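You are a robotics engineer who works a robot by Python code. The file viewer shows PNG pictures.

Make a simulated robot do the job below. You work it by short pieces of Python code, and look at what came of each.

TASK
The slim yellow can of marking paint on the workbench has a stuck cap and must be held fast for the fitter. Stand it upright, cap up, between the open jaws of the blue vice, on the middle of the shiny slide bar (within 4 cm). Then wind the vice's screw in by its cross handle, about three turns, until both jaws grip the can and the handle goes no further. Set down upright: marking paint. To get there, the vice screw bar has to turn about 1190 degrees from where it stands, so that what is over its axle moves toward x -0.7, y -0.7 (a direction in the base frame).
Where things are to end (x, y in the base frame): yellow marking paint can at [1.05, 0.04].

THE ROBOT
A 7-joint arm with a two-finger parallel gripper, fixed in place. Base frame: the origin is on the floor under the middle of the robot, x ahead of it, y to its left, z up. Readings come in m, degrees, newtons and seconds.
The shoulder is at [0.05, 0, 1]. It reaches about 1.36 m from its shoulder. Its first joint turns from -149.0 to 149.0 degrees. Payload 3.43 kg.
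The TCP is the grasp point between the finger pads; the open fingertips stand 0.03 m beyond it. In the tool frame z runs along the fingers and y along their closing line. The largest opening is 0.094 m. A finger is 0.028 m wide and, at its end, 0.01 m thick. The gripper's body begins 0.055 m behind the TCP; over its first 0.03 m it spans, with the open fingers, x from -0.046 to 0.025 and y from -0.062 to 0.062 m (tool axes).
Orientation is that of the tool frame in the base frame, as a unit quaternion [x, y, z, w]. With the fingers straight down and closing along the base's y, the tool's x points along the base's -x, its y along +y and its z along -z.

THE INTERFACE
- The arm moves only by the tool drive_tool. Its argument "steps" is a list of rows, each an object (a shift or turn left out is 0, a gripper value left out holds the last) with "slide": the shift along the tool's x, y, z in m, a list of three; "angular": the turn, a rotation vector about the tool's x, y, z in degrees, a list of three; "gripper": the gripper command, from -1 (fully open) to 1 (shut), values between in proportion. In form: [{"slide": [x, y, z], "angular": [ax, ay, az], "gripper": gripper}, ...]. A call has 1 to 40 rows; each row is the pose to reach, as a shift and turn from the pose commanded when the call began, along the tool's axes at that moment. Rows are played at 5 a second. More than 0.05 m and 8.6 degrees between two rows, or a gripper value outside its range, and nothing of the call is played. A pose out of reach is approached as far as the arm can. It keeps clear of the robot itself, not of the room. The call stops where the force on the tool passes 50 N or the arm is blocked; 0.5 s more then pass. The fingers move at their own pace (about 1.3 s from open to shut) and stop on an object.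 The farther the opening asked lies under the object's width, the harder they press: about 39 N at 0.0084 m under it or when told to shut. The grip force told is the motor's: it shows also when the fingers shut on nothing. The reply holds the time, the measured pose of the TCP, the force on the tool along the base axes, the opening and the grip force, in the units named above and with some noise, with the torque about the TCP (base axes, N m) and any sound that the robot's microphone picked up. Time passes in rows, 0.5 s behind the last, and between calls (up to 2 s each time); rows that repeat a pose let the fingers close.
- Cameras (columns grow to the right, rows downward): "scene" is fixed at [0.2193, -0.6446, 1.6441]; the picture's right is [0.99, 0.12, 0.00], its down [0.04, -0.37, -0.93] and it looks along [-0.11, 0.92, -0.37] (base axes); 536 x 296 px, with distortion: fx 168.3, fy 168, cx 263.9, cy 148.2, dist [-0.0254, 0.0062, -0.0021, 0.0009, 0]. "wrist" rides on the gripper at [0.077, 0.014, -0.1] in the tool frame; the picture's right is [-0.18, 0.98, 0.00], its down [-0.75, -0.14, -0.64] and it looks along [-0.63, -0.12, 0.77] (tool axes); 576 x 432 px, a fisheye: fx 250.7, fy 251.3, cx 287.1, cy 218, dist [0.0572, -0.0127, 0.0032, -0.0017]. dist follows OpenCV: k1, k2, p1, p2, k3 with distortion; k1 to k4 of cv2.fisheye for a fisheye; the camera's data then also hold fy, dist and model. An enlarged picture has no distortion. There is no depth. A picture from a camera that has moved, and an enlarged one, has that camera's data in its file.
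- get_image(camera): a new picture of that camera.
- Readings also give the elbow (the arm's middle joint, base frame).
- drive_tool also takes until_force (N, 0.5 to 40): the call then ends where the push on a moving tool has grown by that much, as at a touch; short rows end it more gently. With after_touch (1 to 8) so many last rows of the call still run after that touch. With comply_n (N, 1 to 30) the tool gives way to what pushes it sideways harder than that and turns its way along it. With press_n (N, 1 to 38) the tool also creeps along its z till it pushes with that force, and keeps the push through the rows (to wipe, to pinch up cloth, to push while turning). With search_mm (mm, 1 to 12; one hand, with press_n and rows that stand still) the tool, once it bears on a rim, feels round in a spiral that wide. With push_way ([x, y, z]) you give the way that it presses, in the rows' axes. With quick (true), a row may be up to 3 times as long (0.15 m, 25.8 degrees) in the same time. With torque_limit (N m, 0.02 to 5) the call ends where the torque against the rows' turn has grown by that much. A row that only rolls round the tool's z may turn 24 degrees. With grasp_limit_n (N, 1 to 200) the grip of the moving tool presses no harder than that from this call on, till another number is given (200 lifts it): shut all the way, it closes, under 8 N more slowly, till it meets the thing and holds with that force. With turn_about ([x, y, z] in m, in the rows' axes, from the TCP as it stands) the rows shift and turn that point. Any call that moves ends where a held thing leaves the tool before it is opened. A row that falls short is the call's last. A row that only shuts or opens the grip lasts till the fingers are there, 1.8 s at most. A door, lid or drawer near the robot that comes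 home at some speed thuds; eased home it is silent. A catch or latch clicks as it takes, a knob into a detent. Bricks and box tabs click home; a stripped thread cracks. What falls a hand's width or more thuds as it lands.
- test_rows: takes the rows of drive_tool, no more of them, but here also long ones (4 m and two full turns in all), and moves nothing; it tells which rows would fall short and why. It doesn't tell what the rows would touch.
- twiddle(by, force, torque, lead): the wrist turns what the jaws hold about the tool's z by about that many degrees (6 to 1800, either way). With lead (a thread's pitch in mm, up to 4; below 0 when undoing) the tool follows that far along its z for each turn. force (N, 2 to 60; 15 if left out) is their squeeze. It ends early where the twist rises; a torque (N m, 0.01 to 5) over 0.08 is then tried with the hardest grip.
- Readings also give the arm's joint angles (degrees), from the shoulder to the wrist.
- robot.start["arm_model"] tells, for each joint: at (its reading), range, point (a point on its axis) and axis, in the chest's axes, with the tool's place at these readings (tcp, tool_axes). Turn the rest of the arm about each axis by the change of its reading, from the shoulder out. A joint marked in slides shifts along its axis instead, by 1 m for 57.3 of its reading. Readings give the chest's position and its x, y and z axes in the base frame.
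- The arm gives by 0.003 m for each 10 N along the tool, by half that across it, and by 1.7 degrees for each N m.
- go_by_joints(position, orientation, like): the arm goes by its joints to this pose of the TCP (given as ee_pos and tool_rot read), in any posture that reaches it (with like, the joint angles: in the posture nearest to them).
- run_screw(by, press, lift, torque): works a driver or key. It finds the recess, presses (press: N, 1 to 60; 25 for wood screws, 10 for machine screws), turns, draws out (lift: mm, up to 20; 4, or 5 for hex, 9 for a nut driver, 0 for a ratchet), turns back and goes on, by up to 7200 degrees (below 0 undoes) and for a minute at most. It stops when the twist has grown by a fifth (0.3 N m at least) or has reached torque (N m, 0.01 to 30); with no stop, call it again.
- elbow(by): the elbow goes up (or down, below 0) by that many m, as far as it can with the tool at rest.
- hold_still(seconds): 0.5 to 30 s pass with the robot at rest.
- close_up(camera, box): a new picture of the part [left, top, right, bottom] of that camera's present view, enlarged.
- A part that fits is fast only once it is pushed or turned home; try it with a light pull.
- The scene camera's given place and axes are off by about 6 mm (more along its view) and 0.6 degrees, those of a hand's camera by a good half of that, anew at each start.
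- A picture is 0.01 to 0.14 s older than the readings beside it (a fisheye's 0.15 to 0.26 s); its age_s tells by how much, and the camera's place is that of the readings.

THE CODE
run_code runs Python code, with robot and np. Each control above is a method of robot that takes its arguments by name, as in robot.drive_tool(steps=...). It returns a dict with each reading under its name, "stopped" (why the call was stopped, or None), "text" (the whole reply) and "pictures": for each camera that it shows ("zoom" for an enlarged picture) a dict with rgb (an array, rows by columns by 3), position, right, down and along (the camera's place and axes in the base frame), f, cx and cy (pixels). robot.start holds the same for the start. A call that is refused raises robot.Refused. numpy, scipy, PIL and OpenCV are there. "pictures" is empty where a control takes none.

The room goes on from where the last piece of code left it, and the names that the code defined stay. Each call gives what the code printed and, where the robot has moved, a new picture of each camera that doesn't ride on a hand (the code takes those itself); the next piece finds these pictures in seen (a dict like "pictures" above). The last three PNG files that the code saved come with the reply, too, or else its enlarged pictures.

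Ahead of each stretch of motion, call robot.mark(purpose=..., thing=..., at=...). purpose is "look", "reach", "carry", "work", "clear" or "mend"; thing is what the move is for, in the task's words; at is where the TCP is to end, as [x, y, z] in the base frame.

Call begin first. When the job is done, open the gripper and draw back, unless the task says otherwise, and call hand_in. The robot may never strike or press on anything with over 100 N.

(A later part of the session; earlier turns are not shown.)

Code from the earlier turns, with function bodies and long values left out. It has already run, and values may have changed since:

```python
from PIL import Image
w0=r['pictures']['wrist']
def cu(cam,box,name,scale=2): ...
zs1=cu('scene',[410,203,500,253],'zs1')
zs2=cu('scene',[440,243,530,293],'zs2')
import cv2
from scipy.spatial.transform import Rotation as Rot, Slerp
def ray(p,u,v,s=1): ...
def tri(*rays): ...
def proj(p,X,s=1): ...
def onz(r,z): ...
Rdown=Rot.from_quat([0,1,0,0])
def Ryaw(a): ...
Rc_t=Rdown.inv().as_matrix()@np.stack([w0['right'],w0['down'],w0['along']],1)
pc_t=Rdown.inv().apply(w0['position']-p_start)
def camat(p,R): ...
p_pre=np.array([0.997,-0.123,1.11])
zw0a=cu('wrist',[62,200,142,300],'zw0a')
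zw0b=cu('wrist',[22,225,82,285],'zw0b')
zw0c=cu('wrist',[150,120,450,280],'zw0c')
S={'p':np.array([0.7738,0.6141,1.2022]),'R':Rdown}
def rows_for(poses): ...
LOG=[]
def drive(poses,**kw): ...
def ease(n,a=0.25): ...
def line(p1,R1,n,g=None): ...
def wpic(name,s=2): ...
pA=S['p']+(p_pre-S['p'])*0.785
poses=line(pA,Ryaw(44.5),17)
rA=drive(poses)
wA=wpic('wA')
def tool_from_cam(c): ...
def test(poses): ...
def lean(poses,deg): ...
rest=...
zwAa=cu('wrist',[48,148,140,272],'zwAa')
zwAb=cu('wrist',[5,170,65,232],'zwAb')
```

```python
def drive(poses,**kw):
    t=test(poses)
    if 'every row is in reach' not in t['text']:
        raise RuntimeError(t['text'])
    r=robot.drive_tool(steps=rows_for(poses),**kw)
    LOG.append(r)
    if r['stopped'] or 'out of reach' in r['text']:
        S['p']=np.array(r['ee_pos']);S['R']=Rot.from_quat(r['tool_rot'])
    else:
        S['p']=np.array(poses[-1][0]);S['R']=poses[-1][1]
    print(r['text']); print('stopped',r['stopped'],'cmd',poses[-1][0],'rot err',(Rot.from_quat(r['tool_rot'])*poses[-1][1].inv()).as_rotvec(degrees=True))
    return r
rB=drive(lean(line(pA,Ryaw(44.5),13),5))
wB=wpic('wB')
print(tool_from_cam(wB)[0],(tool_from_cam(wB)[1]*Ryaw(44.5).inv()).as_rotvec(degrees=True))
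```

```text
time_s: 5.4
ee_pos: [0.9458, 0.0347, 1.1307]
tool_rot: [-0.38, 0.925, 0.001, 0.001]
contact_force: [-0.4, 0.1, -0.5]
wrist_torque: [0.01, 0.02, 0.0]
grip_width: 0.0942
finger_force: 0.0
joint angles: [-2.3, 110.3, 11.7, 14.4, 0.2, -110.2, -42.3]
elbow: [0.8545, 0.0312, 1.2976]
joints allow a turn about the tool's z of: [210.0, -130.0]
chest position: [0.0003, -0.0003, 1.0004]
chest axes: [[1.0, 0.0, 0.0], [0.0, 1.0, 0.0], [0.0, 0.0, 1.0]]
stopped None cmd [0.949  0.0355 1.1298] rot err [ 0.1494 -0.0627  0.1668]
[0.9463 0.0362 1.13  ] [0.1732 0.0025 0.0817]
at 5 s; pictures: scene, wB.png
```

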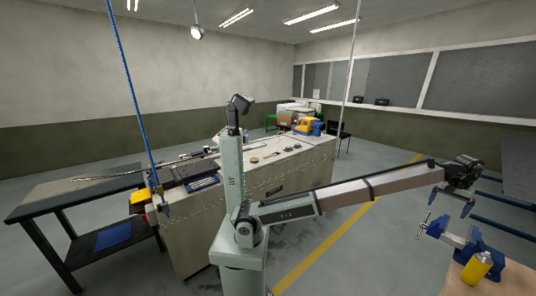

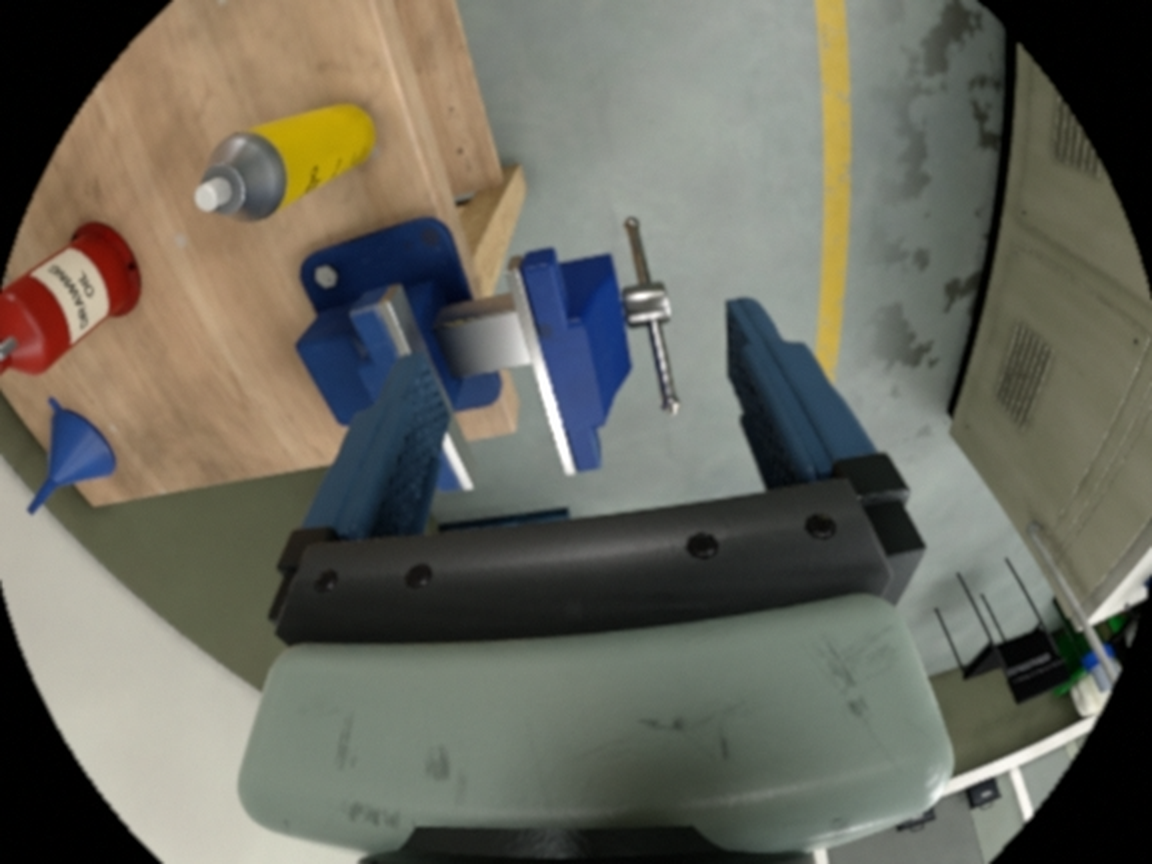

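```python
zwBa=cu('wrist',[175,118,305,250],'zwBa')
zwBb=cu('wrist',[255,102,365,212],'zwBb')
zwBc=cu('wrist',[88,42,195,145],'zwBc')
```

```text
zwBa 3.97 times; it has an f, cx and cy of its own {'position': array([ 0.882 , -0.0074,  1.2299]), 'right': array([-0.5595,  0.8289,  0.0039]), 'down': array([0.6357, 0.4261, 0.6437]), 'along': array([ 0.5319,  0.3627, -0.7653]), 'f': 995.0, 'cx': 498.3, 'cy': 440.7, 'age_s': 0.241} (576, 576, 3)
zwBb 4.77 times; it has an f, cx and cy of its own {'position': array([ 0.882 , -0.0074,  1.2299]), 'right': array([-0.5595,  0.8289,  0.0039]), 'down': array([0.6357, 0.4261, 0.6437]), 'along': array([ 0.5319,  0.3627, -0.7653]), 'f': 1194.9, 'cx': 166.2, 'cy': 604.6, 'age_s': 0.241} (576, 576, 3)
zwBc 2.85 times; it has an f, cx and cy of its own {'position': array([ 0.882 , -0.0074,  1.2299]), 'right': array([-0.5595,  0.8289,  0.0039]), 'down': array([0.6357, 0.4261, 0.6437]), 'along': array([ 0.5319,  0.3627, -0.7653]), 'f': 714.1, 'cx': 855.4, 'cy': 775.5, 'age_s': 0.241} (576, 576, 3)
at 5 s; pictures: zwBa.png, zwBb.png, zwBc.png
```

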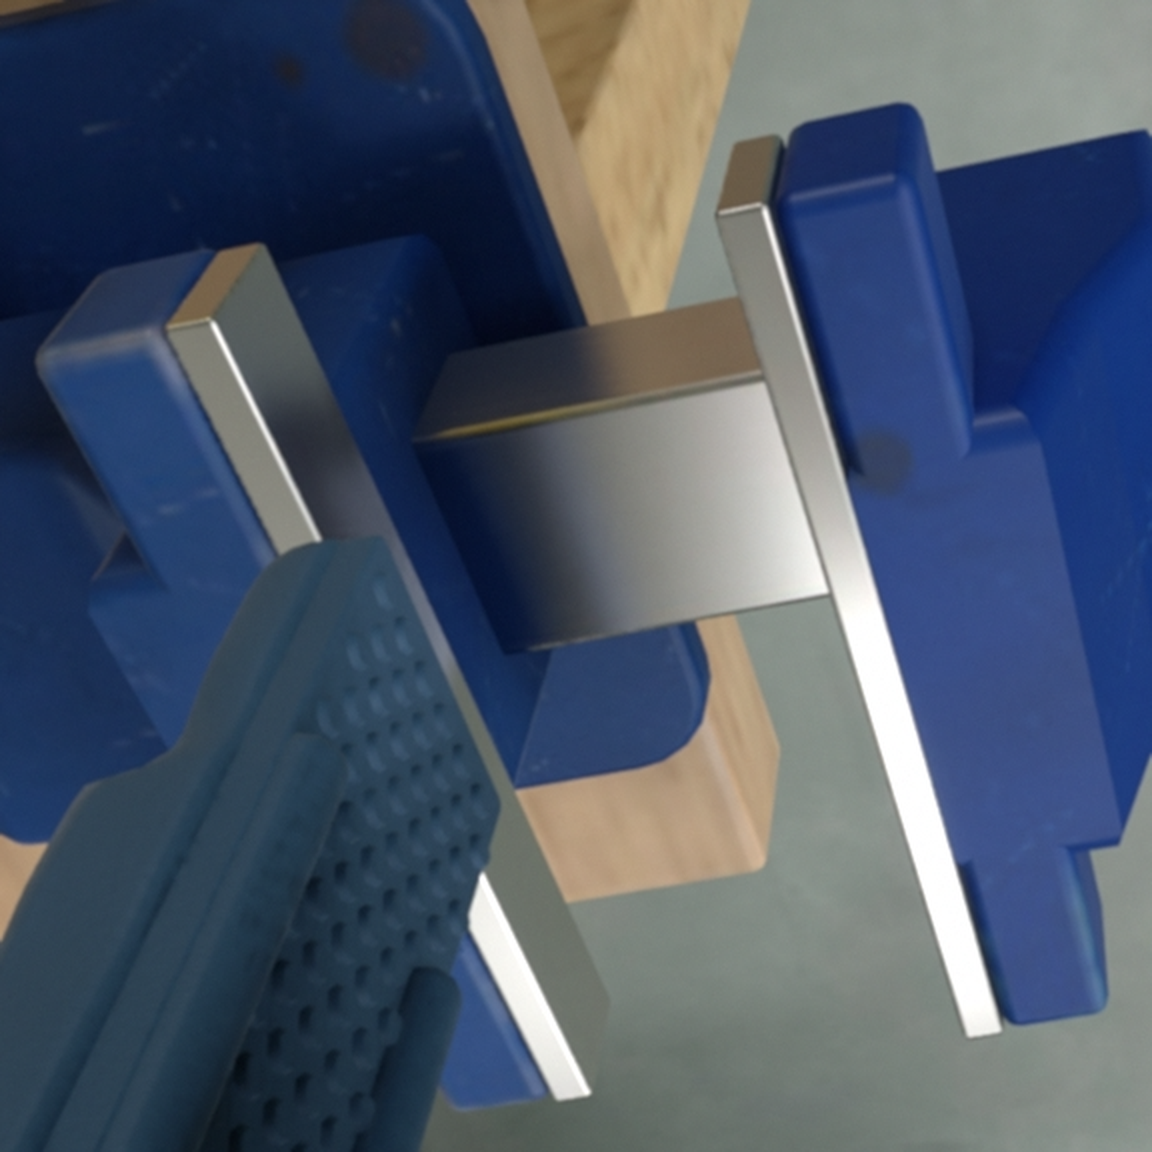

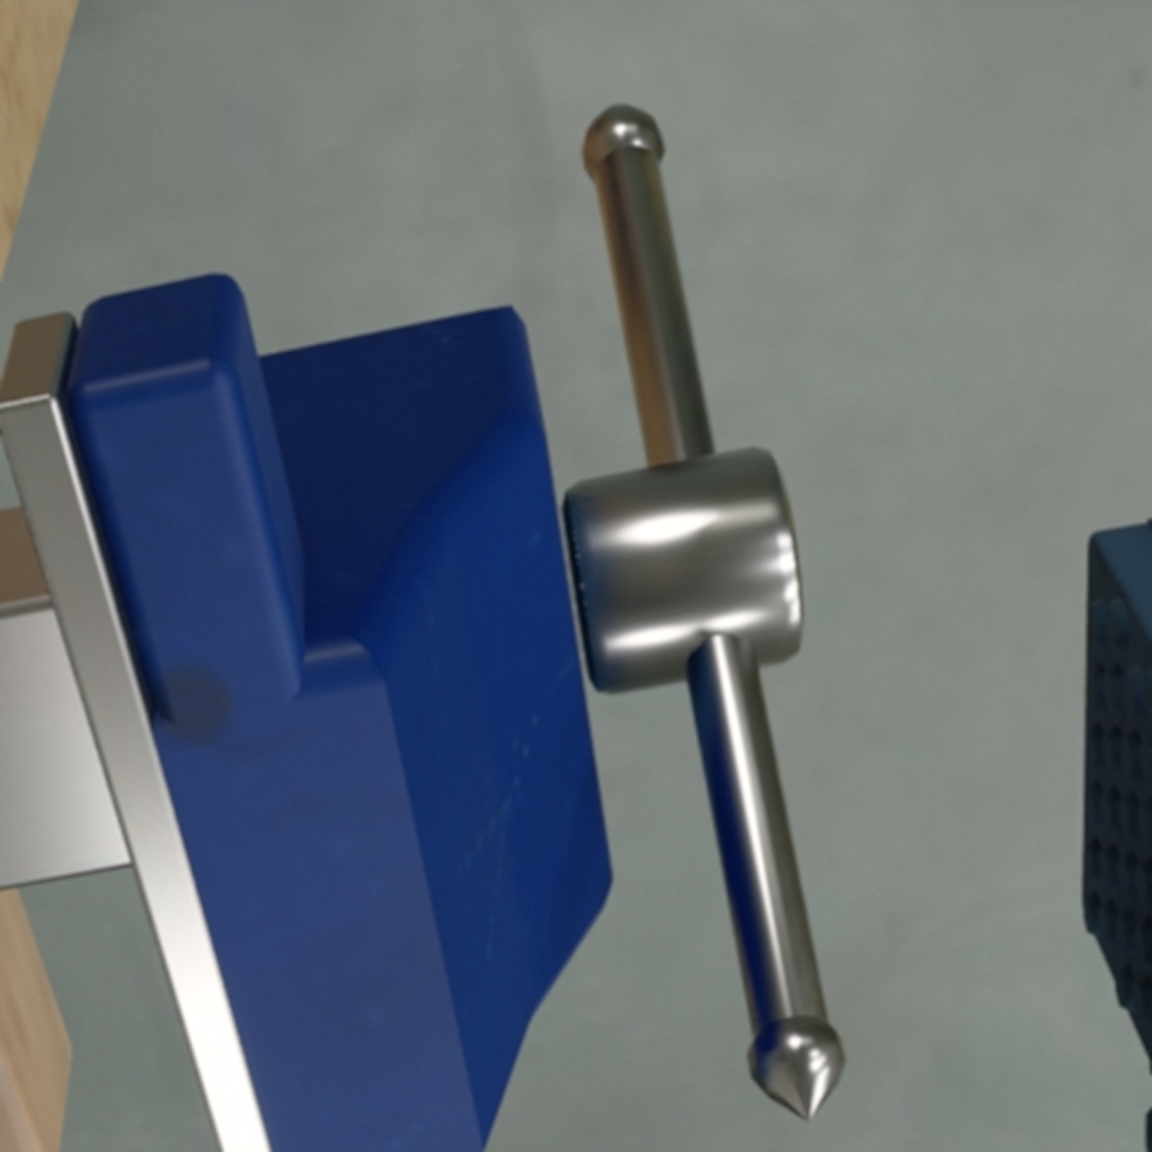

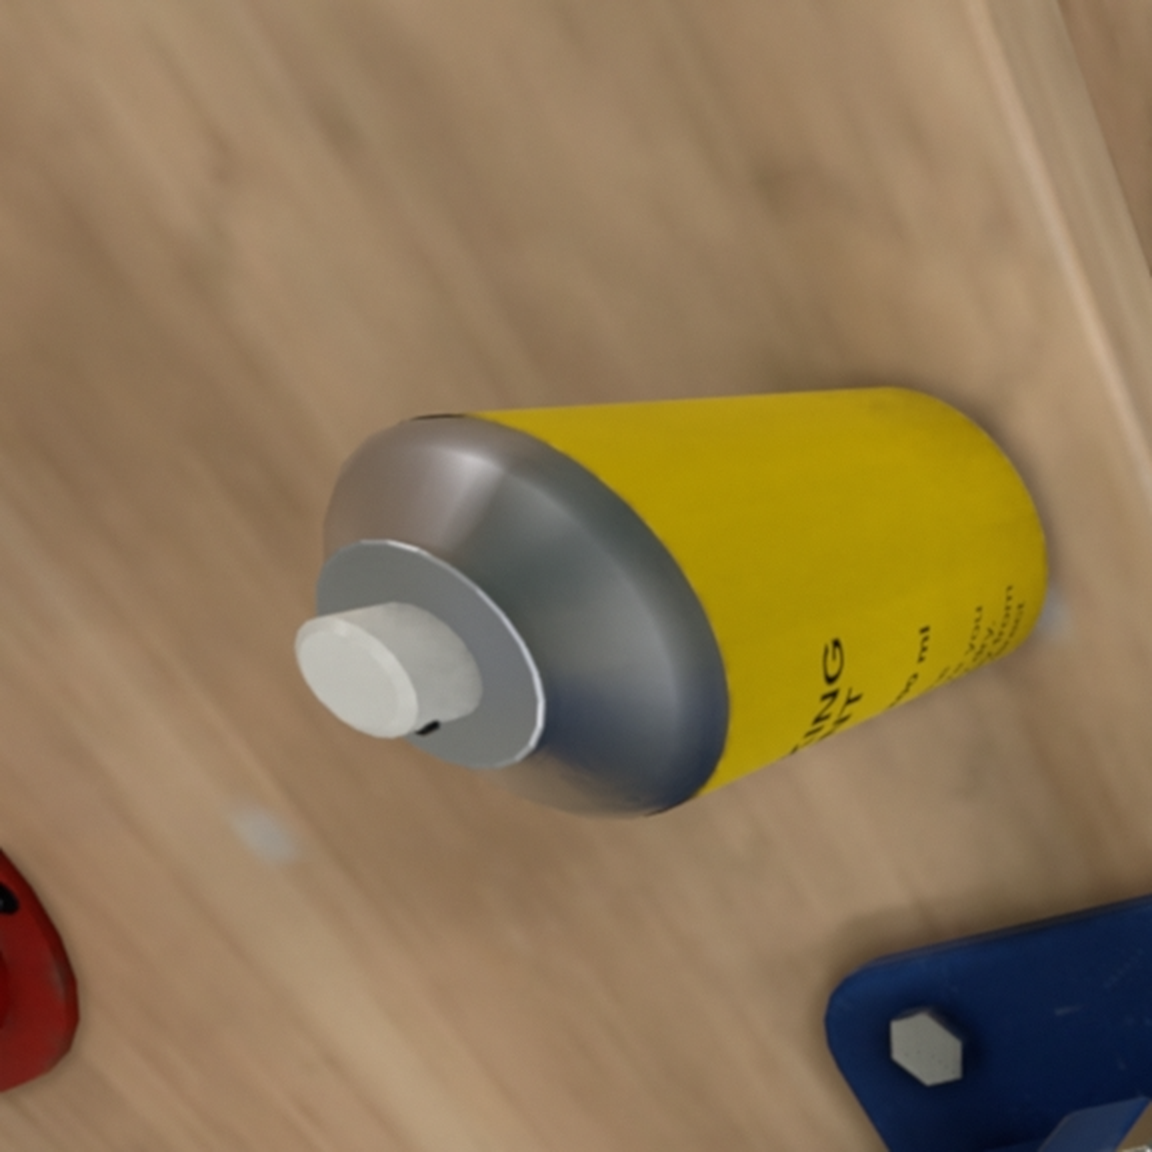

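```python
zsB=cu('scene',[412,178,502,228],'zsB')
```

```text
zsB 5.63 times; it has an f, cx and cy of its own {'position': array([ 0.2193, -0.6446,  1.6441]), 'right': array([0.9932, 0.1167, 0.    ]), 'down': array([ 0.0429, -0.3652, -0.9299]), 'along': array([-0.1085,  0.9236, -0.3677]), 'f': 947.0, 'cx': -841.4, 'cy': -172.6, 'age_s': 0.099} (294, 536, 3)
at 5 s; pictures: zsB.png
```

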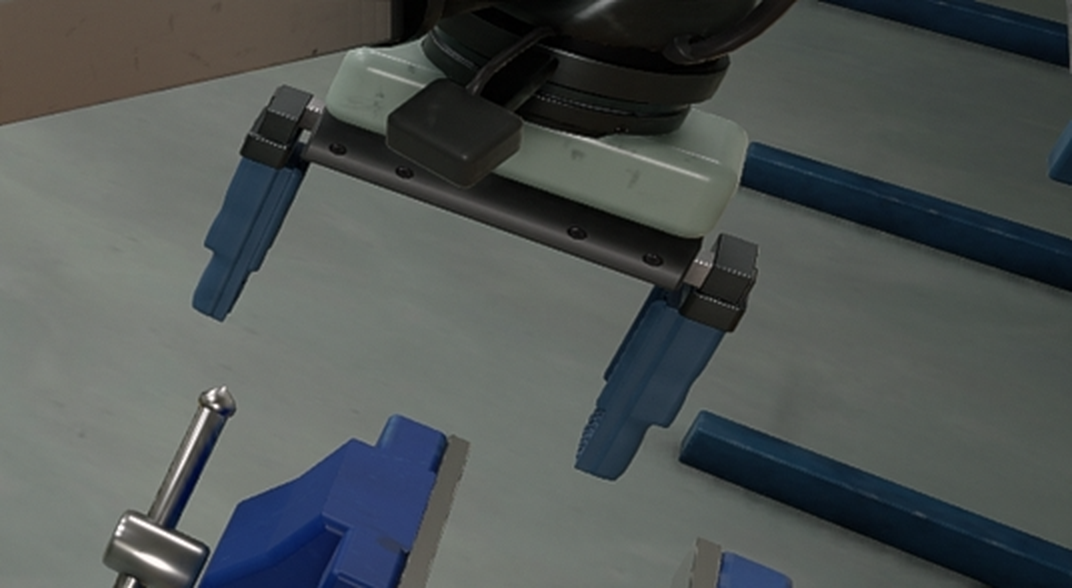

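```python
from scipy.optimize import least_squares
OBS=[] # (view key, picture, name, u, v)
def add(key,pic,d):
    for k,(u,v) in d.items(): OBS.append((key,pic,k,u,v))
add('0',zw0a,dict(tipT=(750,632),knobT=(750,603),knobB=(746,153),ftL=(196,768),fbL=(266,700),fbR=(845,860),ftR=(798,929),mtL=(184,640),mtR=(831,822)))
add('0',zw0b,dict(cap=(402,774),noz=(450,768),hole=(419,169)))
add('A',zwAa,dict(tipT=(909,667),knobT=(908,637),knobB=(908,178),ftL=(157,719),fbL=(246,657),fbR=(865,936),ftR=(815,998),mtL=(211,568),mtR=(908,891),stm=(418,636),stb=(521,463),spot=(142,694)))
add('A',zwAb,dict(cap=(211,835),noz=(279,835),hole=(305,106),spot=(969,799)))
add('B',zwBa,dict(ftL=(214,319),fbL=(264,243),ftR=(591,1096),fbR=(610,997),mtL=(717,212),mtR=(967,1037),stm=(880,462),stb=(388,37),slT=(415,440),slB=(449,354)))
add('B',zwBb,dict(tipT=(808,1120),knobT=(797,1060),knobB=(623,146)))
add('B',zwBc,dict(cap=(352,678),noz=(428,728),spot=(265,832),bolt=(927,1048)))
add('S',zs1,dict(tipT=(247,97),knobT=(240,113),knobB=(101,407),ftL=(686,436),ftR=(720,250),fbL=(663,481),mtL=(438,321),mtR=(493,154),slT=(659,495),slB=(625,552),stm=(412,255)))
add('S',zs2,dict(cap=(577,115),bolt=(605,355),stb=(229,176)))
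# features fixed to the tool
TOBS=[('B',zsB,'s',[(337,149),(403,172),(576,233),(652,259),(222,321),(575,466),None,None]),
      (None,zw0c,'w',[(950,809),(730,834),(246,889),(66,910),(775,419),(260,508),(772,551),(308,615)])]
TP={'0':tool_from_cam(w0),'A':tool_from_cam(wA),'B':tool_from_cam(wB)}
def fixcam(key,pic,x,keys):
    c=dict(pic)
    if key=='S':
        Rr=Rot.from_rotvec(x[9:12]);c['position']=pic['position']+x[6:9]
        for a in('right','down','along'):c[a]=Rr.apply(pic[a])
    else:
        p,R=toolpose(key,x,keys) if key is not None else (np.zeros(3),Rot.identity())
        M=(R*Rot.from_rotvec(x[3:6])).as_matrix()@Rc_t
        c.update(position=p+R.apply(pc_t+x[:3]),right=M[:,0],down=M[:,1],along=M[:,2])
    return c
def toolpose(key,x,keys):
    p,R=TP[key]
    if key not in keys: return p,R
    i=18+6*keys.index(key);return p+x[i:i+3],Rot.from_rotvec(x[i+3:i+6])*R
def toolpts(x):
    sx,sz,y1,y2,w,zt=x[12:18]
    return np.array([[sx,y1,sz],[sx,y2,sz],[sx,-y2,sz],[sx,-y1,sz],[w,.0471,zt],[w,-.0471,zt],[-w,.0471,zt],[-w,-.0471,zt]])
def solve():
    keys=list(TP);names=sorted({o[2] for o in OBS});n0=18+6*len(keys)
    X0=[tri(*[ray(o[1],o[3],o[4],2) for o in OBS if o[2]==n])[0] for n in names]
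    x0=np.concatenate([np.zeros(12),[0.02,-0.06,0.045,0.025,0.012,0.03],np.zeros(6*len(keys)),np.ravel(X0)])
    def res(x):
        out=[];cache={}
        for key,pic,n,u,v in OBS:
            if id(pic) not in cache: cache[id(pic)]=fixcam(key,pic,x,keys)
            i=n0+3*names.index(n);out+=list((proj(cache[id(pic)],x[i:i+3],2)[0]-[u,v])/2)
        T=toolpts(x)
        for key,pic,kind,uvs in TOBS:
            if kind=='s':
                p,R=toolpose(key,x,keys);pr=proj(fixcam('S',pic,x,keys),p+R.apply(T),2)
            else: pr=proj(fixcam(None,pic,x,keys),T,2)
            for a,b in zip(pr,uvs):
                if b is not None: out+=list((a-b)/2)
        out+=list(x[:3]/0.003)+list(x[3:6]/np.radians(0.35))+list(x[6:9]/0.007)+list(x[9:12]/np.radians(0.6))+[(x[17]-0.03)/0.001]
        for j in range(len(keys)):
            i=18+6*j;out+=list(x[i:i+3]/0.0005)+list(x[i+3:i+6]/np.radians(0.1))
        return np.array(out)
    s=least_squares(res,x0,x_scale=0.001)
    x=s.x;sd=np.sqrt(np.diag(np.linalg.inv(s.jac.T@s.jac)))
    print('rms',np.sqrt(np.mean(s.fun**2)),'max',np.abs(s.fun).max(),np.abs(s.fun).argmax()//2)
    print('wrist',x[:3],np.degrees(x[3:6]),'scene',x[6:9],np.degrees(x[9:12]),'tool',x[12:18])
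    P={n:x[n0+3*i:n0+3*i+3] for i,n in enumerate(names)}
    for i,n in enumerate(names):print(n,P[n],sd[n0+3*i:n0+3*i+3])
    return x,keys,P
X,KEYS,P=solve()
```

```text
rms 0.817881683149643 max 2.7088965407259593 64
wrist [ 0.0065 -0.     -0.0036] [-0.0182 -0.6412  0.3063] scene [ 0.0014  0.0111 -0.0069] [-0.6234  0.1365  0.3959] tool [ 0.0238 -0.0614  0.0393  0.0216  0.0135  0.0303]
bolt [ 1.0891 -0.0921  0.8968] [0.0012 0.001  0.0017]
cap [ 0.9871 -0.1212  1.0454] [0.0008 0.0008 0.0013]
fbL [ 1.0197 -0.0309  0.9797] [0.0008 0.0007 0.0013]
fbR [1.1202 0.0691 0.9798] [0.0008 0.0008 0.0014]
ftL [ 1.0194 -0.0307  1.0024] [0.0007 0.0007 0.0013]
ftR [1.1206 0.0692 1.0025] [0.0008 0.0007 0.0014]
hole [ 0.9012 -0.2255  0.8751] [0.0021 0.0079 0.0046]
knobB [0.9468 0.0906 0.8579] [0.0009 0.0009 0.0013]
knobT [0.9995 0.1436 0.9886] [0.0007 0.0007 0.0012]
mtL [0.9738 0.0147 1.0017] [0.0007 0.0006 0.0012]
mtR [1.0751 0.1156 1.0016] [0.0007 0.0007 0.0013]
noz [ 0.9907 -0.1162  1.0414] [0.0008 0.0008 0.0013]
slB [ 1.0616 -0.0019  0.9075] [0.0012 0.0009 0.0019]
slT [ 1.0608 -0.0015  0.9394] [0.0011 0.0008 0.0018]
spot [ 1.1286 -0.232   0.8815] [0.0014 0.0018 0.002 ]
stb [ 1.0224 -0.0328  0.8932] [0.0009 0.0009 0.0015]
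stm [0.9911 0.0481 1.0027] [0.0007 0.0007 0.0012]
tipT [1.0024 0.1465 0.9958] [0.0007 0.0007 0.0012]
at 5 s; pictures: none, as the robot has not moved
```

```python
def C(key,pic): return fixcam(key,pic,X,KEYS)
def axdist(r,c):
    o,d=r;n=np.cross(d,[0,0,1]);n/=np.linalg.norm(n);return float((c-o)@n)
for key,pic,pts in [('B',zwBc,[(520,410),(850,389),(740,778),(980,665)]),('A',zwAb,[(330,627),(850,386),(600,771),(1040,518)]),('0',zw0b,[(470,590),(830,312),(670,672),(900,470)]),('S',zs2,[(400,158),(275,342),(620,277),(470,474)])]:
    print(key,[round(axdist(ray(C(key,pic),u,v,2),P['cap']),4) for u,v in pts])
def frame():
    j=(P['ftR']-P['ftL']+P['mtR']-P['mtL']+P['fbR']-P['fbL']);j[2]=0;j/=np.linalg.norm(j)
    a=np.array([-j[1],j[0],0]);O=(P['ftL']+P['ftR']+P['fbL']+P['fbR'])/4;O[2]=0
    return O,j,a
O,J,A=frame();print(O,J,A,np.degrees(np.arctan2(J[1],J[0])))
def loc(p): return np.array([(p-O)@J,(p-O)@A,p[2]])
for k in P: print(k,loc(P[k]))
c=C('B',zwBa)
for uv in [(415,440),(505,654),(765,378),(828,596)]: print('slide',loc(onz(ray(c,*uv,2),P['slT'][2])))
im=cv2.resize(zwAb['rgb'],None,fx=2,fy=2,interpolation=cv2.INTER_CUBIC)
th=np.linspace(0,2*np.pi,60)
for zz in [0.88,1.0,1.015]:
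    pts=np.stack([P['cap'][0]+0.0225*np.cos(th),P['cap'][1]+0.0225*np.sin(th),0*th+zz],1)
    cv2.polylines(im,[proj(C('A',zwAb),pts,2).astype(np.int32)],True,(255,0,0),1)
Image.fromarray(im).save('ov.png')
print('red oiler base',onz(ray(C('B',wB),100,270,2),0.88))
```

```text
B [-0.0216, -0.0208, 0.0231, 0.0236]
A [-0.0226, -0.0226, 0.0228, 0.0228]
0 [-0.0227, -0.0218, 0.0222, 0.0226]
S [0.0225, 0.0217, -0.0229, -0.024]
[1.07   0.0192 0.    ] [0.7098 0.7044 0.    ] [-0.7044  0.7098  0.    ] 44.78482161603824
bolt [-0.0648 -0.0925  0.8968]
cap [-0.1578 -0.0413  1.0454]
fbL [-0.071  -0.0001  0.9797]
fbR [0.0708 0.     0.9798]
ftL [-0.071   0.0002  1.0024]
ftR [ 0.0712 -0.0002  1.0025]
hole [-0.2922 -0.0548  0.8751]
knobB [-0.0371  0.1374  0.8579]
knobT [0.0376 0.1379 0.9886]
mtL [-0.0714  0.0646  1.0017]
mtR [0.0715 0.0648 1.0016]
noz [-0.1516 -0.0402  1.0414]
slB [-0.0208 -0.0091  0.9075]
slT [-0.0211 -0.0083  0.9394]
spot [-0.1353 -0.2196  0.8815]
stb [-0.0704 -0.0034  0.8932]
stm [-0.0356  0.0761  1.0027]
tipT [0.0418 0.138  0.9958]
slide [-0.0211 -0.0081  0.9394]
slide [ 0.0218 -0.0087  0.9394]
slide [-0.0203  0.0509  0.9394]
slide [0.0216 0.0505 0.9394]
red oiler base [ 1.2018 -0.3252  0.88  ]
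at 5 s; pictures: ov.png
```

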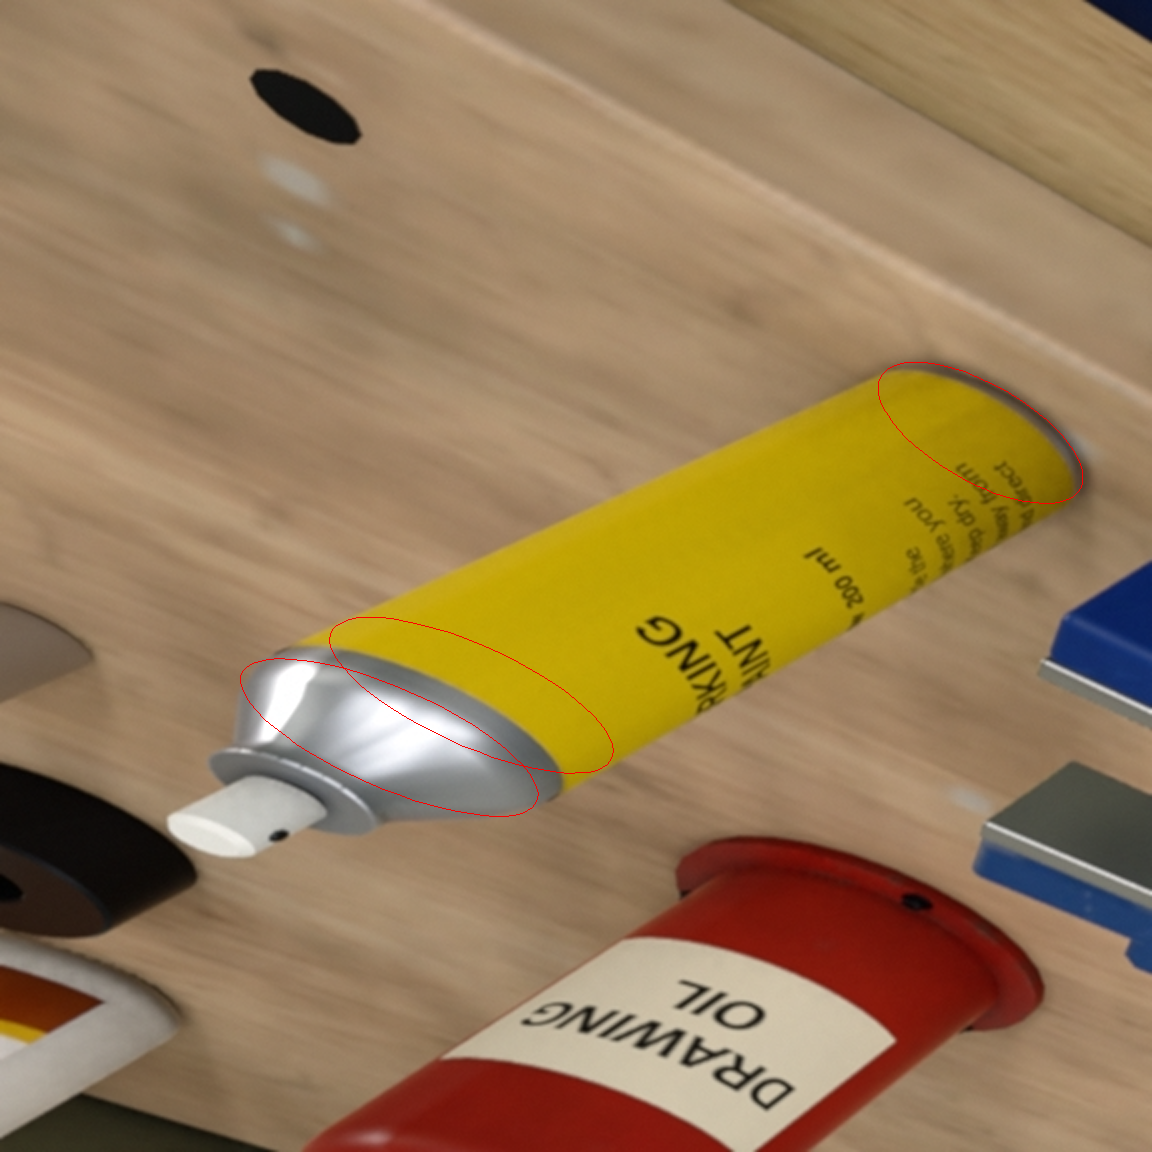

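```python
S['p']=(np.array(rB['ee_pos'])+tool_from_cam(wB)[0])/2
S['R']=Rot.from_rotvec([0.15,-0.03,0.12],degrees=True)*Ryaw(44.5)
RG=Ryaw(44.8)
def rounded(pts,rad):
    pts=[np.array(p,float) for p in pts];out=[pts[0]]
    for i in range(1,len(pts)-1):
        a,b,c=pts[i-1:i+2];r=rad[i-1] if np.ndim(rad) else rad
        p0=b+(a-b)/np.linalg.norm(a-b)*r;p2=b+(c-b)/np.linalg.norm(c-b)*r
        out+=[(1-t)**2*p0+2*t*(1-t)*b+t*t*p2 for t in np.linspace(0,1,20)]
    out.append(pts[-1]);out=np.array(out)
    L=np.r_[0,np.cumsum(np.linalg.norm(np.diff(out,axis=0),axis=1))]
    return (lambda s:np.array([np.interp(s*L[-1],L,out[:,k]) for k in range(3)])),L[-1]
def path(pts,rad,R1,n,g=None,a=0.3):
    f,L=rounded([S['p']]+list(pts),rad);sl=Slerp([0,1],Rot.concatenate([S['R'],R1]))
    return [(f(s),sl(min(1,s)),g) for s in ease(n,a)]
cx,cy=0.9872,-0.1213
poses=path([[cx,cy,1.122],[cx,cy,1.001]],0.05,RG,12)
for p in poses:print(p[0])
robot.mark(purpose='reach',thing='yellow marking paint can',at=[cx,cy,1.001])
rC=drive(poses)
wC=wpic('wC')
zsC=cu('scene',[440,228,536,290],'zsC')
print(tool_from_cam(wC)[0])
```

```text
[0.9476 0.0295 1.13  ]
[0.952  0.0129 1.1292]
[ 0.9583 -0.0112  1.1279]
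[ 0.9654 -0.0384  1.1264]
[ 0.9726 -0.0657  1.125 ]
[ 0.9797 -0.0927  1.1208]
[ 0.9852 -0.1139  1.1038]
[ 0.9872 -0.1212  1.0769]
[ 0.9872 -0.1213  1.0488]
[ 0.9872 -0.1213  1.0239]
[ 0.9872 -0.1213  1.007 ]
[ 0.9872 -0.1213  1.001 ]
time_s: 8.6
ee_pos: [0.9882, -0.1206, 0.9985]
tool_rot: [-0.379, 0.925, 0.001, 0.002]
contact_force: [-0.4, -0.1, 0.2]
wrist_torque: [0.02, -0.04, -0.02]
grip_width: 0.0942
finger_force: 0.1
joint angles: [7.4, 101.9, 12.1, 14.6, 0.2, -101.8, -51.9]
elbow: [0.8921, -0.1096, 1.1787]
joints allow a turn about the tool's z of: [220.0, -120.0]
chest position: [0.0003, -0.0003, 1.0004]
chest axes: [[1.0, 0.0, 0.0], [0.0, 1.0, 0.0], [0.0, 0.0, 1.0]]
stopped None cmd [ 0.9872 -0.1213  1.001 ] rot err [ 0.1934 -0.1683 -0.2393]
zsC 4.56 times; it has an f, cx and cy of its own {'position': array([ 0.2193, -0.6446,  1.6441]), 'right': array([0.9932, 0.1167, 0.    ]), 'down': array([ 0.0429, -0.3652, -0.9299]), 'along': array([-0.1085,  0.9236, -0.3677]), 'f': 766.8, 'cx': -749.9, 'cy': -375.5, 'age_s': 0.111} (294, 536, 3)
[ 0.9887 -0.1203  0.9989]
at 9 s; pictures: scene, wC.png, zsC.png
```

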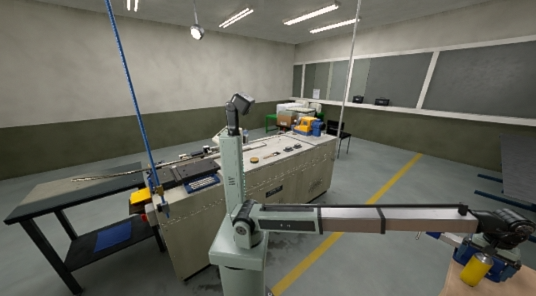

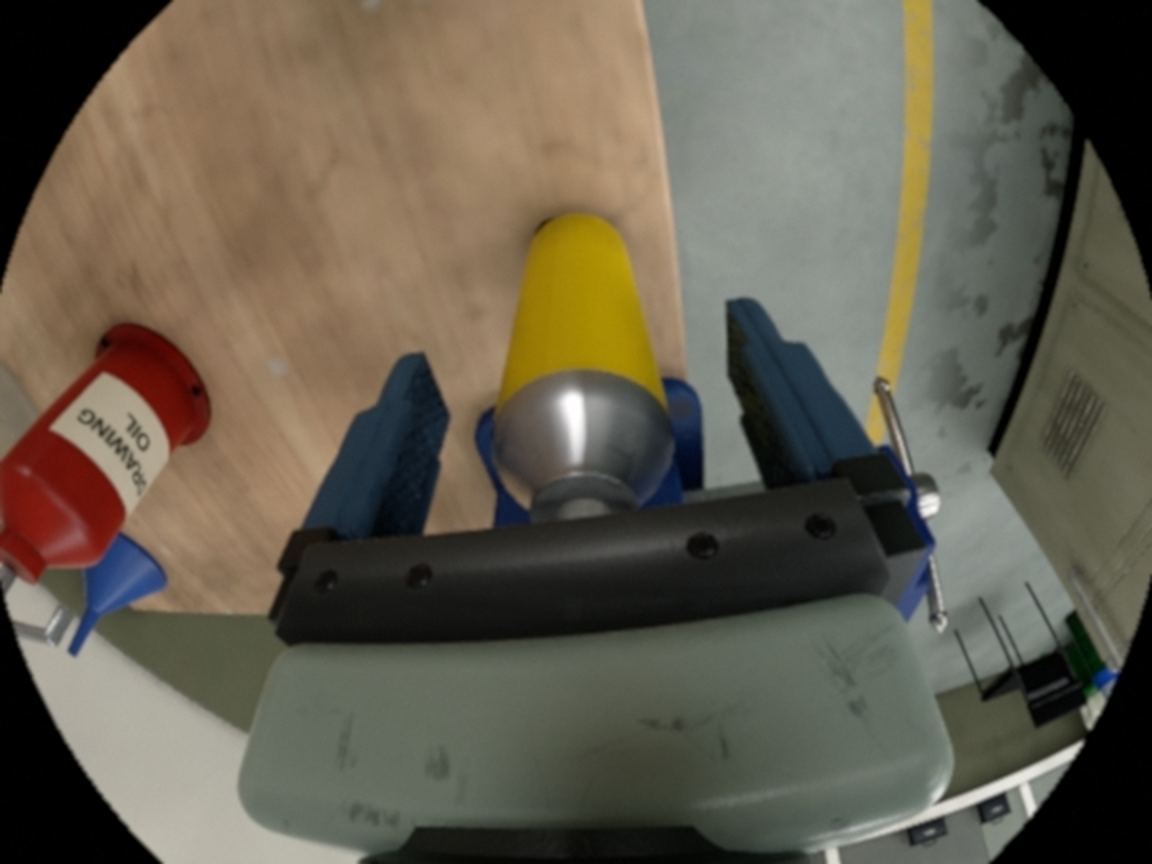

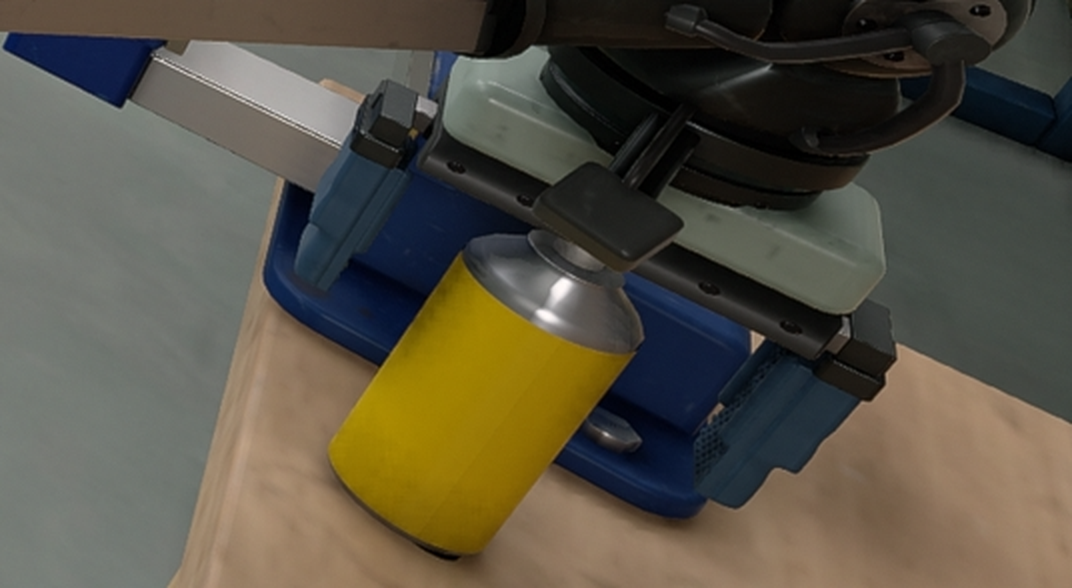

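```python
TP['C']=tool_from_cam(wC)
zwCa=cu('wrist',[420,180,490,325],'zwCa')
zwCb=cu('wrist',[225,100,365,270],'zwCb')
def overlay(key,pic,circles,name,lines=()):
    im=cv2.resize(pic['rgb'],None,fx=2,fy=2,interpolation=cv2.INTER_CUBIC);c=C(key,pic)
    for (x,y,z,r) in circles:
        pts=np.stack([x+r*np.cos(th),y+r*np.sin(th),0*th+z],1)
        cv2.polylines(im,[proj(c,pts,2).round().astype(np.int32)],True,(255,0,0),1)
    for l in lines: cv2.polylines(im,[proj(c,np.array(l),2).round().astype(np.int32)],False,(0,255,0),1)
    Image.fromarray(im).save(name+'.png')
overlay('C',zwCb,[(cx,cy,0.88,0.0225),(cx,cy,1.010,0.0225)],'zwCb')
print(proj(C('C',zwCa),np.array([P['knobB'],P['knobT'],P['tipT']]),2),proj(C('C',wC),P['spot'],2),proj(C('C',zwCb),P['stb'],2))
p,R=TP['C'];print(proj(C('S',zsC),p+R.apply(toolpts(X)),2))
```

```text
zwCa 3.05 times; it has an f, cx and cy of its own {'position': array([ 0.9241, -0.1636,  1.0987]), 'right': array([-0.5578,  0.83  ,  0.0014]), 'down': array([0.6354, 0.4259, 0.6441]), 'along': array([ 0.5339,  0.3602, -0.765 ]), 'f': 764.9, 'cx': -344.3, 'cy': 143.9, 'age_s': 0.253} (576, 576, 3)
zwCb 3.14 times; it has an f, cx and cy of its own {'position': array([ 0.9241, -0.1636,  1.0987]), 'right': array([-0.5578,  0.83  ,  0.0014]), 'down': array([0.6354, 0.4259, 0.6441]), 'along': array([ 0.5339,  0.3602, -0.765 ]), 'f': 787.5, 'cx': 259.4, 'cy': 406.1, 'age_s': 0.253} (576, 576, 3)
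[[ 349.3404  110.9465]
 [ 666.0887  959.7197]
 [ 687.1577 1017.3257]] [[278.5522 369.493 ]] [[847.8805 724.4436]]
[[454.8949 167.9668]
 [524.4739 201.2245]
 [707.4244 288.6723]
 [788.4921 327.4215]
 [327.4747 289.4749]
 [689.3663 483.8182]
 [335.2824 251.8971]
 [689.0461 437.1053]]
at 9 s; pictures: zwCa.png, zwCb.png
```

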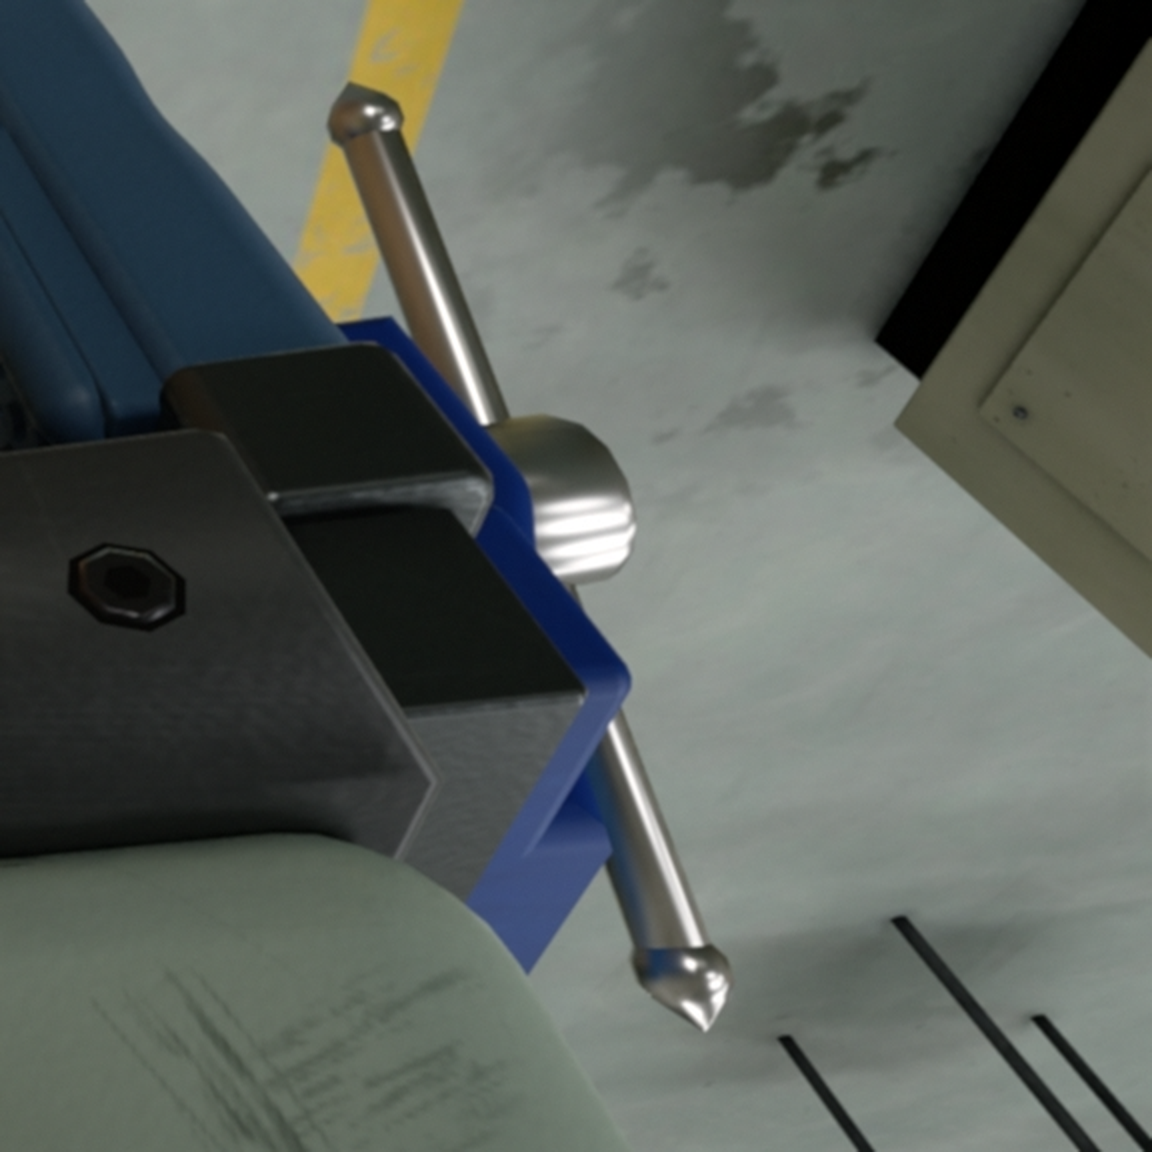

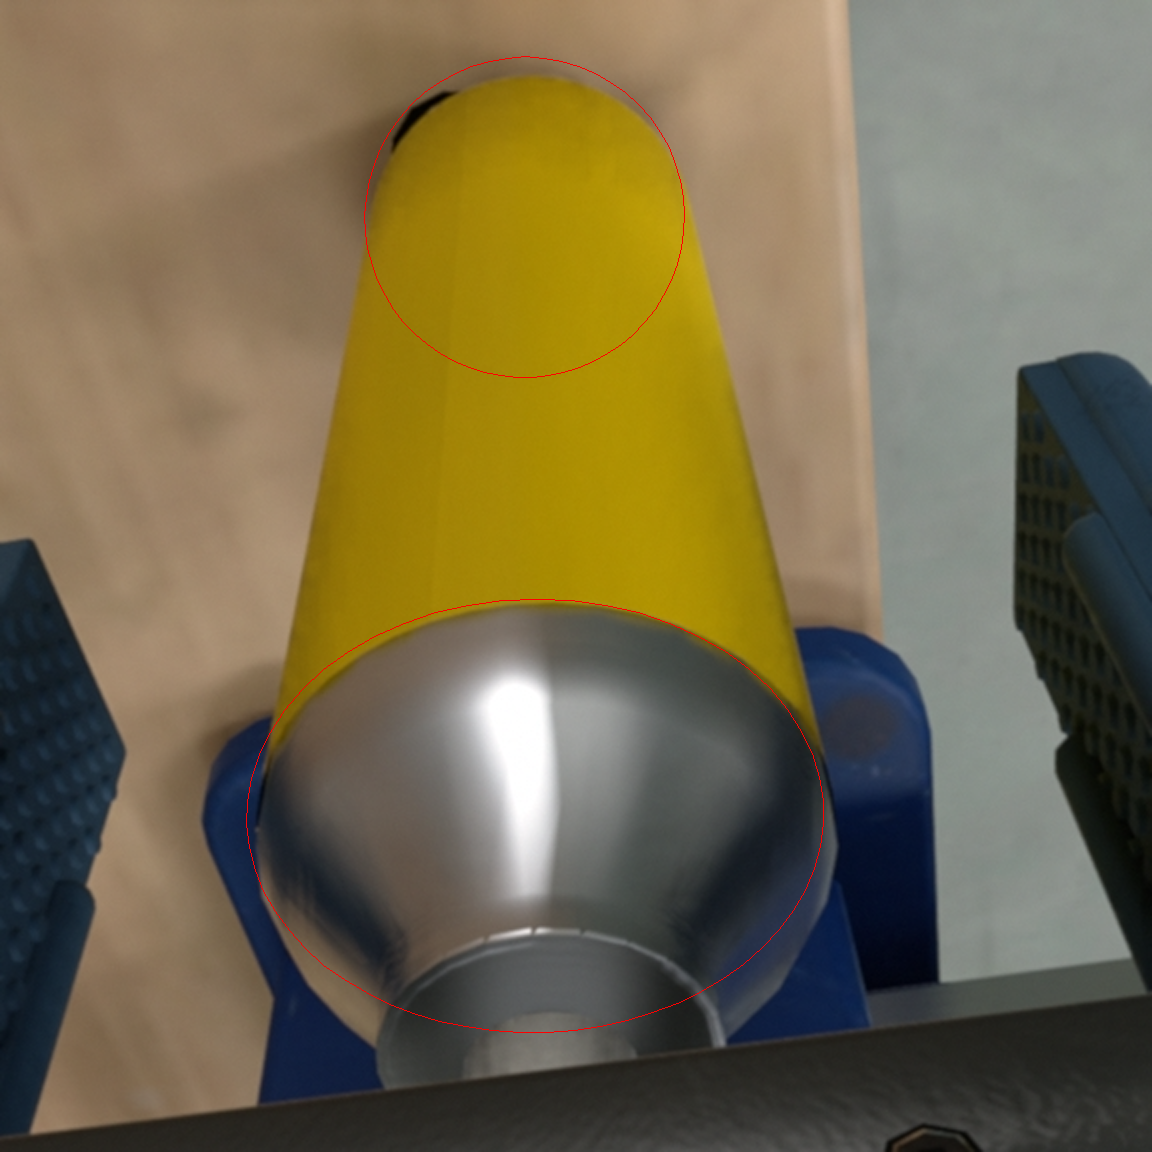

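```python
add('C',zwCa,dict(knobB=(365,117),knobT=(682,973),tipT=(706,1033)))
add('C',zwCb,dict(stb=(856,727)))
TOBS.append(('C',zsC,'s',[(456,167),(526,200),(709,288),(791,327),None,None,None,None]))
X,KEYS,P=solve()
O,J,A=frame();print(O,J,np.degrees(np.arctan2(J[1],J[0])))
for k in P: print(k,loc(P[k]))
rG=drive([(S['p'],S['R'],1.0)])
```

```text
rms 0.8086750322885609 max 3.5474015889969484 95
wrist [ 0.0059  0.0001 -0.0038] [ 0.0422 -0.3822  0.304 ] scene [ 0.0008  0.0108 -0.0053] [-0.5986  0.2341  0.3657] tool [ 0.0231 -0.0612  0.0394  0.0216  0.0135  0.0304]
bolt [ 1.0882 -0.0922  0.8967] [0.001  0.0007 0.0016]
cap [ 0.9866 -0.121   1.0457] [0.0006 0.0005 0.0012]
fbL [ 1.019  -0.0308  0.9799] [0.0006 0.0006 0.0012]
fbR [1.1194 0.0691 0.9795] [0.0007 0.0007 0.0013]
ftL [ 1.0188 -0.0305  1.0025] [0.0006 0.0005 0.0012]
ftR [1.12   0.0693 1.0021] [0.0006 0.0006 0.0013]
hole [ 0.9002 -0.2255  0.8761] [0.002  0.0079 0.0046]
knobB [0.9457 0.0905 0.8585] [0.0007 0.0007 0.0012]
knobT [0.9988 0.1435 0.9886] [0.0005 0.0006 0.0012]
mtL [0.9731 0.0148 1.002 ] [0.0005 0.0005 0.0012]
mtR [1.0744 0.1156 1.0013] [0.0006 0.0006 0.0012]
noz [ 0.9903 -0.1159  1.0418] [0.0006 0.0006 0.0012]
slB [ 1.0606 -0.002   0.9076] [0.001  0.0007 0.0018]
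slT [ 1.06   -0.0015  0.9394] [0.001  0.0007 0.0017]
spot [ 1.1277 -0.2322  0.8815] [0.0011 0.0014 0.0017]
stb [ 1.0215 -0.0329  0.8933] [0.0006 0.0006 0.0013]
stm [0.9905 0.0483 1.0028] [0.0005 0.0005 0.0012]
tipT [1.0017 0.1466 0.996 ] [0.0005 0.0006 0.0012]
[1.0693 0.0193 0.    ] [0.7098 0.7044 0.    ] 44.777588022444974
bolt [-0.0651 -0.0924  0.8967]
cap [-0.1575 -0.0414  1.0457]
fbL [-0.071  -0.0001  0.9799]
fbR [0.0707 0.0001 0.9795]
ftL [-0.0709  0.0002  1.0025]
ftR [ 0.0712 -0.0002  1.0021]
hole [-0.2924 -0.0547  0.8761]
knobB [-0.0376  0.1376  0.8585]
knobT [0.0375 0.1379 0.9886]
mtL [-0.0714  0.0646  1.002 ]
mtR [0.0715 0.0648 1.0013]
noz [-0.1513 -0.0403  1.0418]
slB [-0.0211 -0.009   0.9076]
slT [-0.0212 -0.0082  0.9394]
spot [-0.1357 -0.2196  0.8815]
stb [-0.0707 -0.0033  0.8933]
stm [-0.0355  0.0761  1.0028]
tipT [0.0417 0.138  0.996 ]
time_s: 10.4
ee_pos: [0.9894, -0.1209, 1.0004]
tool_rot: [-0.379, 0.925, 0.002, -0.001]
contact_force: [-0.4, -0.3, -0.9]
mean force: [0.02, 0.14, 0.01]
wrist_torque: [0.02, 0.02, 0.01]
grip_width: 0.0444
finger_force: 38.1
joint angles: [7.3, 101.9, 12.2, 14.6, 0.1, -102.1, -51.9]
elbow: [0.8883, -0.1101, 1.179]
joints allow a turn about the tool's z of: [220.0, -120.0]
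chest position: [0.0003, -0.0003, 1.0004]
chest axes: [[1.0, 0.0, 0.0], [0.0, 1.0, 0.0], [0.0, 0.0, 1.0]]
stopped None cmd [ 0.9872 -0.1213  1.001 ] rot err [ 0.1683  0.1934 -0.2393]
at 10 s; pictures: scene
```

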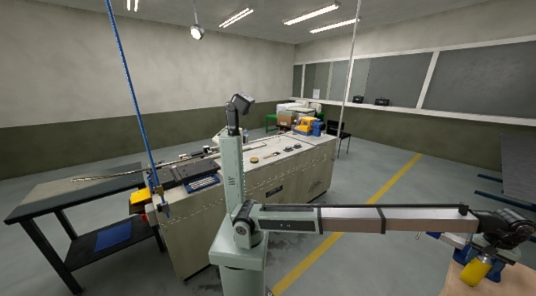

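```python
S['p']=np.array([0.9885,-0.1208,0.9997])
def W(j,a,z): return O+J*j+A*a+np.array([0,0,z])
zplace=0.9994+0.9394-0.880
up=S['p'].copy();up[2]=1.148
poses=path([up,W(0.0015,0.032,1.148),W(0.0015,0.0275,zplace+0.010)],[0.06,0.035],RG,22,1.0,a=0.25)
for p in poses:print(loc(p[0])-[0,0,0.1194])
robot.mark(purpose='carry',thing='yellow marking paint can',at=[float(v) for v in W(0.0015,0.0235,zplace)])
rD=drive(poses)
wD=wpic('wD');TP['D']=tool_from_cam(wD)
print(loc(TP['D'][0]),loc(np.array(rD['ee_pos'])))
zwD=cu('wrist',[215,90,365,240],'zwD')
zsD=cu('scene',[425,208,515,258],'zsD')
```

```text
[-0.156  -0.0425  0.8832]
[-0.156  -0.0425  0.8917]
[-0.156  -0.0425  0.905 ]
[-0.156  -0.0425  0.9221]
[-0.156  -0.0425  0.9415]
[-0.156  -0.0425  0.9618]
[-0.1552 -0.0421  0.9821]
[-0.1502 -0.0398  1.0015]
[-0.1387 -0.0344  1.0172]
[-0.1223 -0.0266  1.0259]
[-0.1042 -0.018   1.0285]
[-0.0858 -0.0093  1.0286]
[-0.0674 -0.0006  1.0286]
[-0.0491  0.0081  1.0286]
[-0.0307  0.0168  1.0286]
[-0.0128  0.025   1.0248]
[-0.0008  0.0299  1.0099]
[0.0015 0.0298 0.9907]
[0.0015 0.0289 0.9738]
[0.0015 0.0281 0.9606]
[0.0015 0.0277 0.9522]
[0.0015 0.0275 0.9494]
time_s: 15.2
ee_pos: [1.0522, 0.0393, 1.0682]
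tool_rot: [-0.379, 0.925, 0.002, -0.001]
contact_force: [-0.5, -0.5, -2.9]
wrist_torque: [0.02, -0.01, -0.04]
grip_width: 0.0444
finger_force: 39.1
joint angles: [-2.2, 105.0, 14.3, 16.5, 0.1, -105.2, -42.3]
elbow: [0.9569, 0.037, 1.2431]
joints allow a turn about the tool's z of: [210.0, -130.0]
chest position: [0.0004, -0.0003, 1.0004]
chest axes: [[1.0, 0.0, -0.0001], [0.0, 1.0, 0.0], [0.0001, 0.0, 1.0]]
stopped None cmd [1.051  0.0399 1.0688] rot err [ 0.1683  0.1934 -0.2393]
[0.0016 0.0251 1.0683] [0.002  0.0263 1.0682]
zwD 3.46 times; it has an f, cx and cy of its own {'position': array([ 0.9886, -0.0048,  1.1685]), 'right': array([-0.5571,  0.8304,  0.0024]), 'down': array([0.6385, 0.4265, 0.6406]), 'along': array([ 0.5309,  0.3584, -0.7679]), 'f': 867.4, 'cx': 275.9, 'cy': 494.6, 'age_s': 0.244} (576, 576, 3)
zsD 5.63 times; it has an f, cx and cy of its own {'position': array([ 0.2193, -0.6446,  1.6441]), 'right': array([0.9932, 0.1167, 0.    ]), 'down': array([ 0.0429, -0.3652, -0.9299]), 'along': array([-0.1085,  0.9236, -0.3677]), 'f': 947.0, 'cx': -917.0, 'cy': -346.6, 'age_s': 0.102} (294, 536, 3)
at 15 s; pictures: scene, wD.png, zwD.png, zsD.png
```

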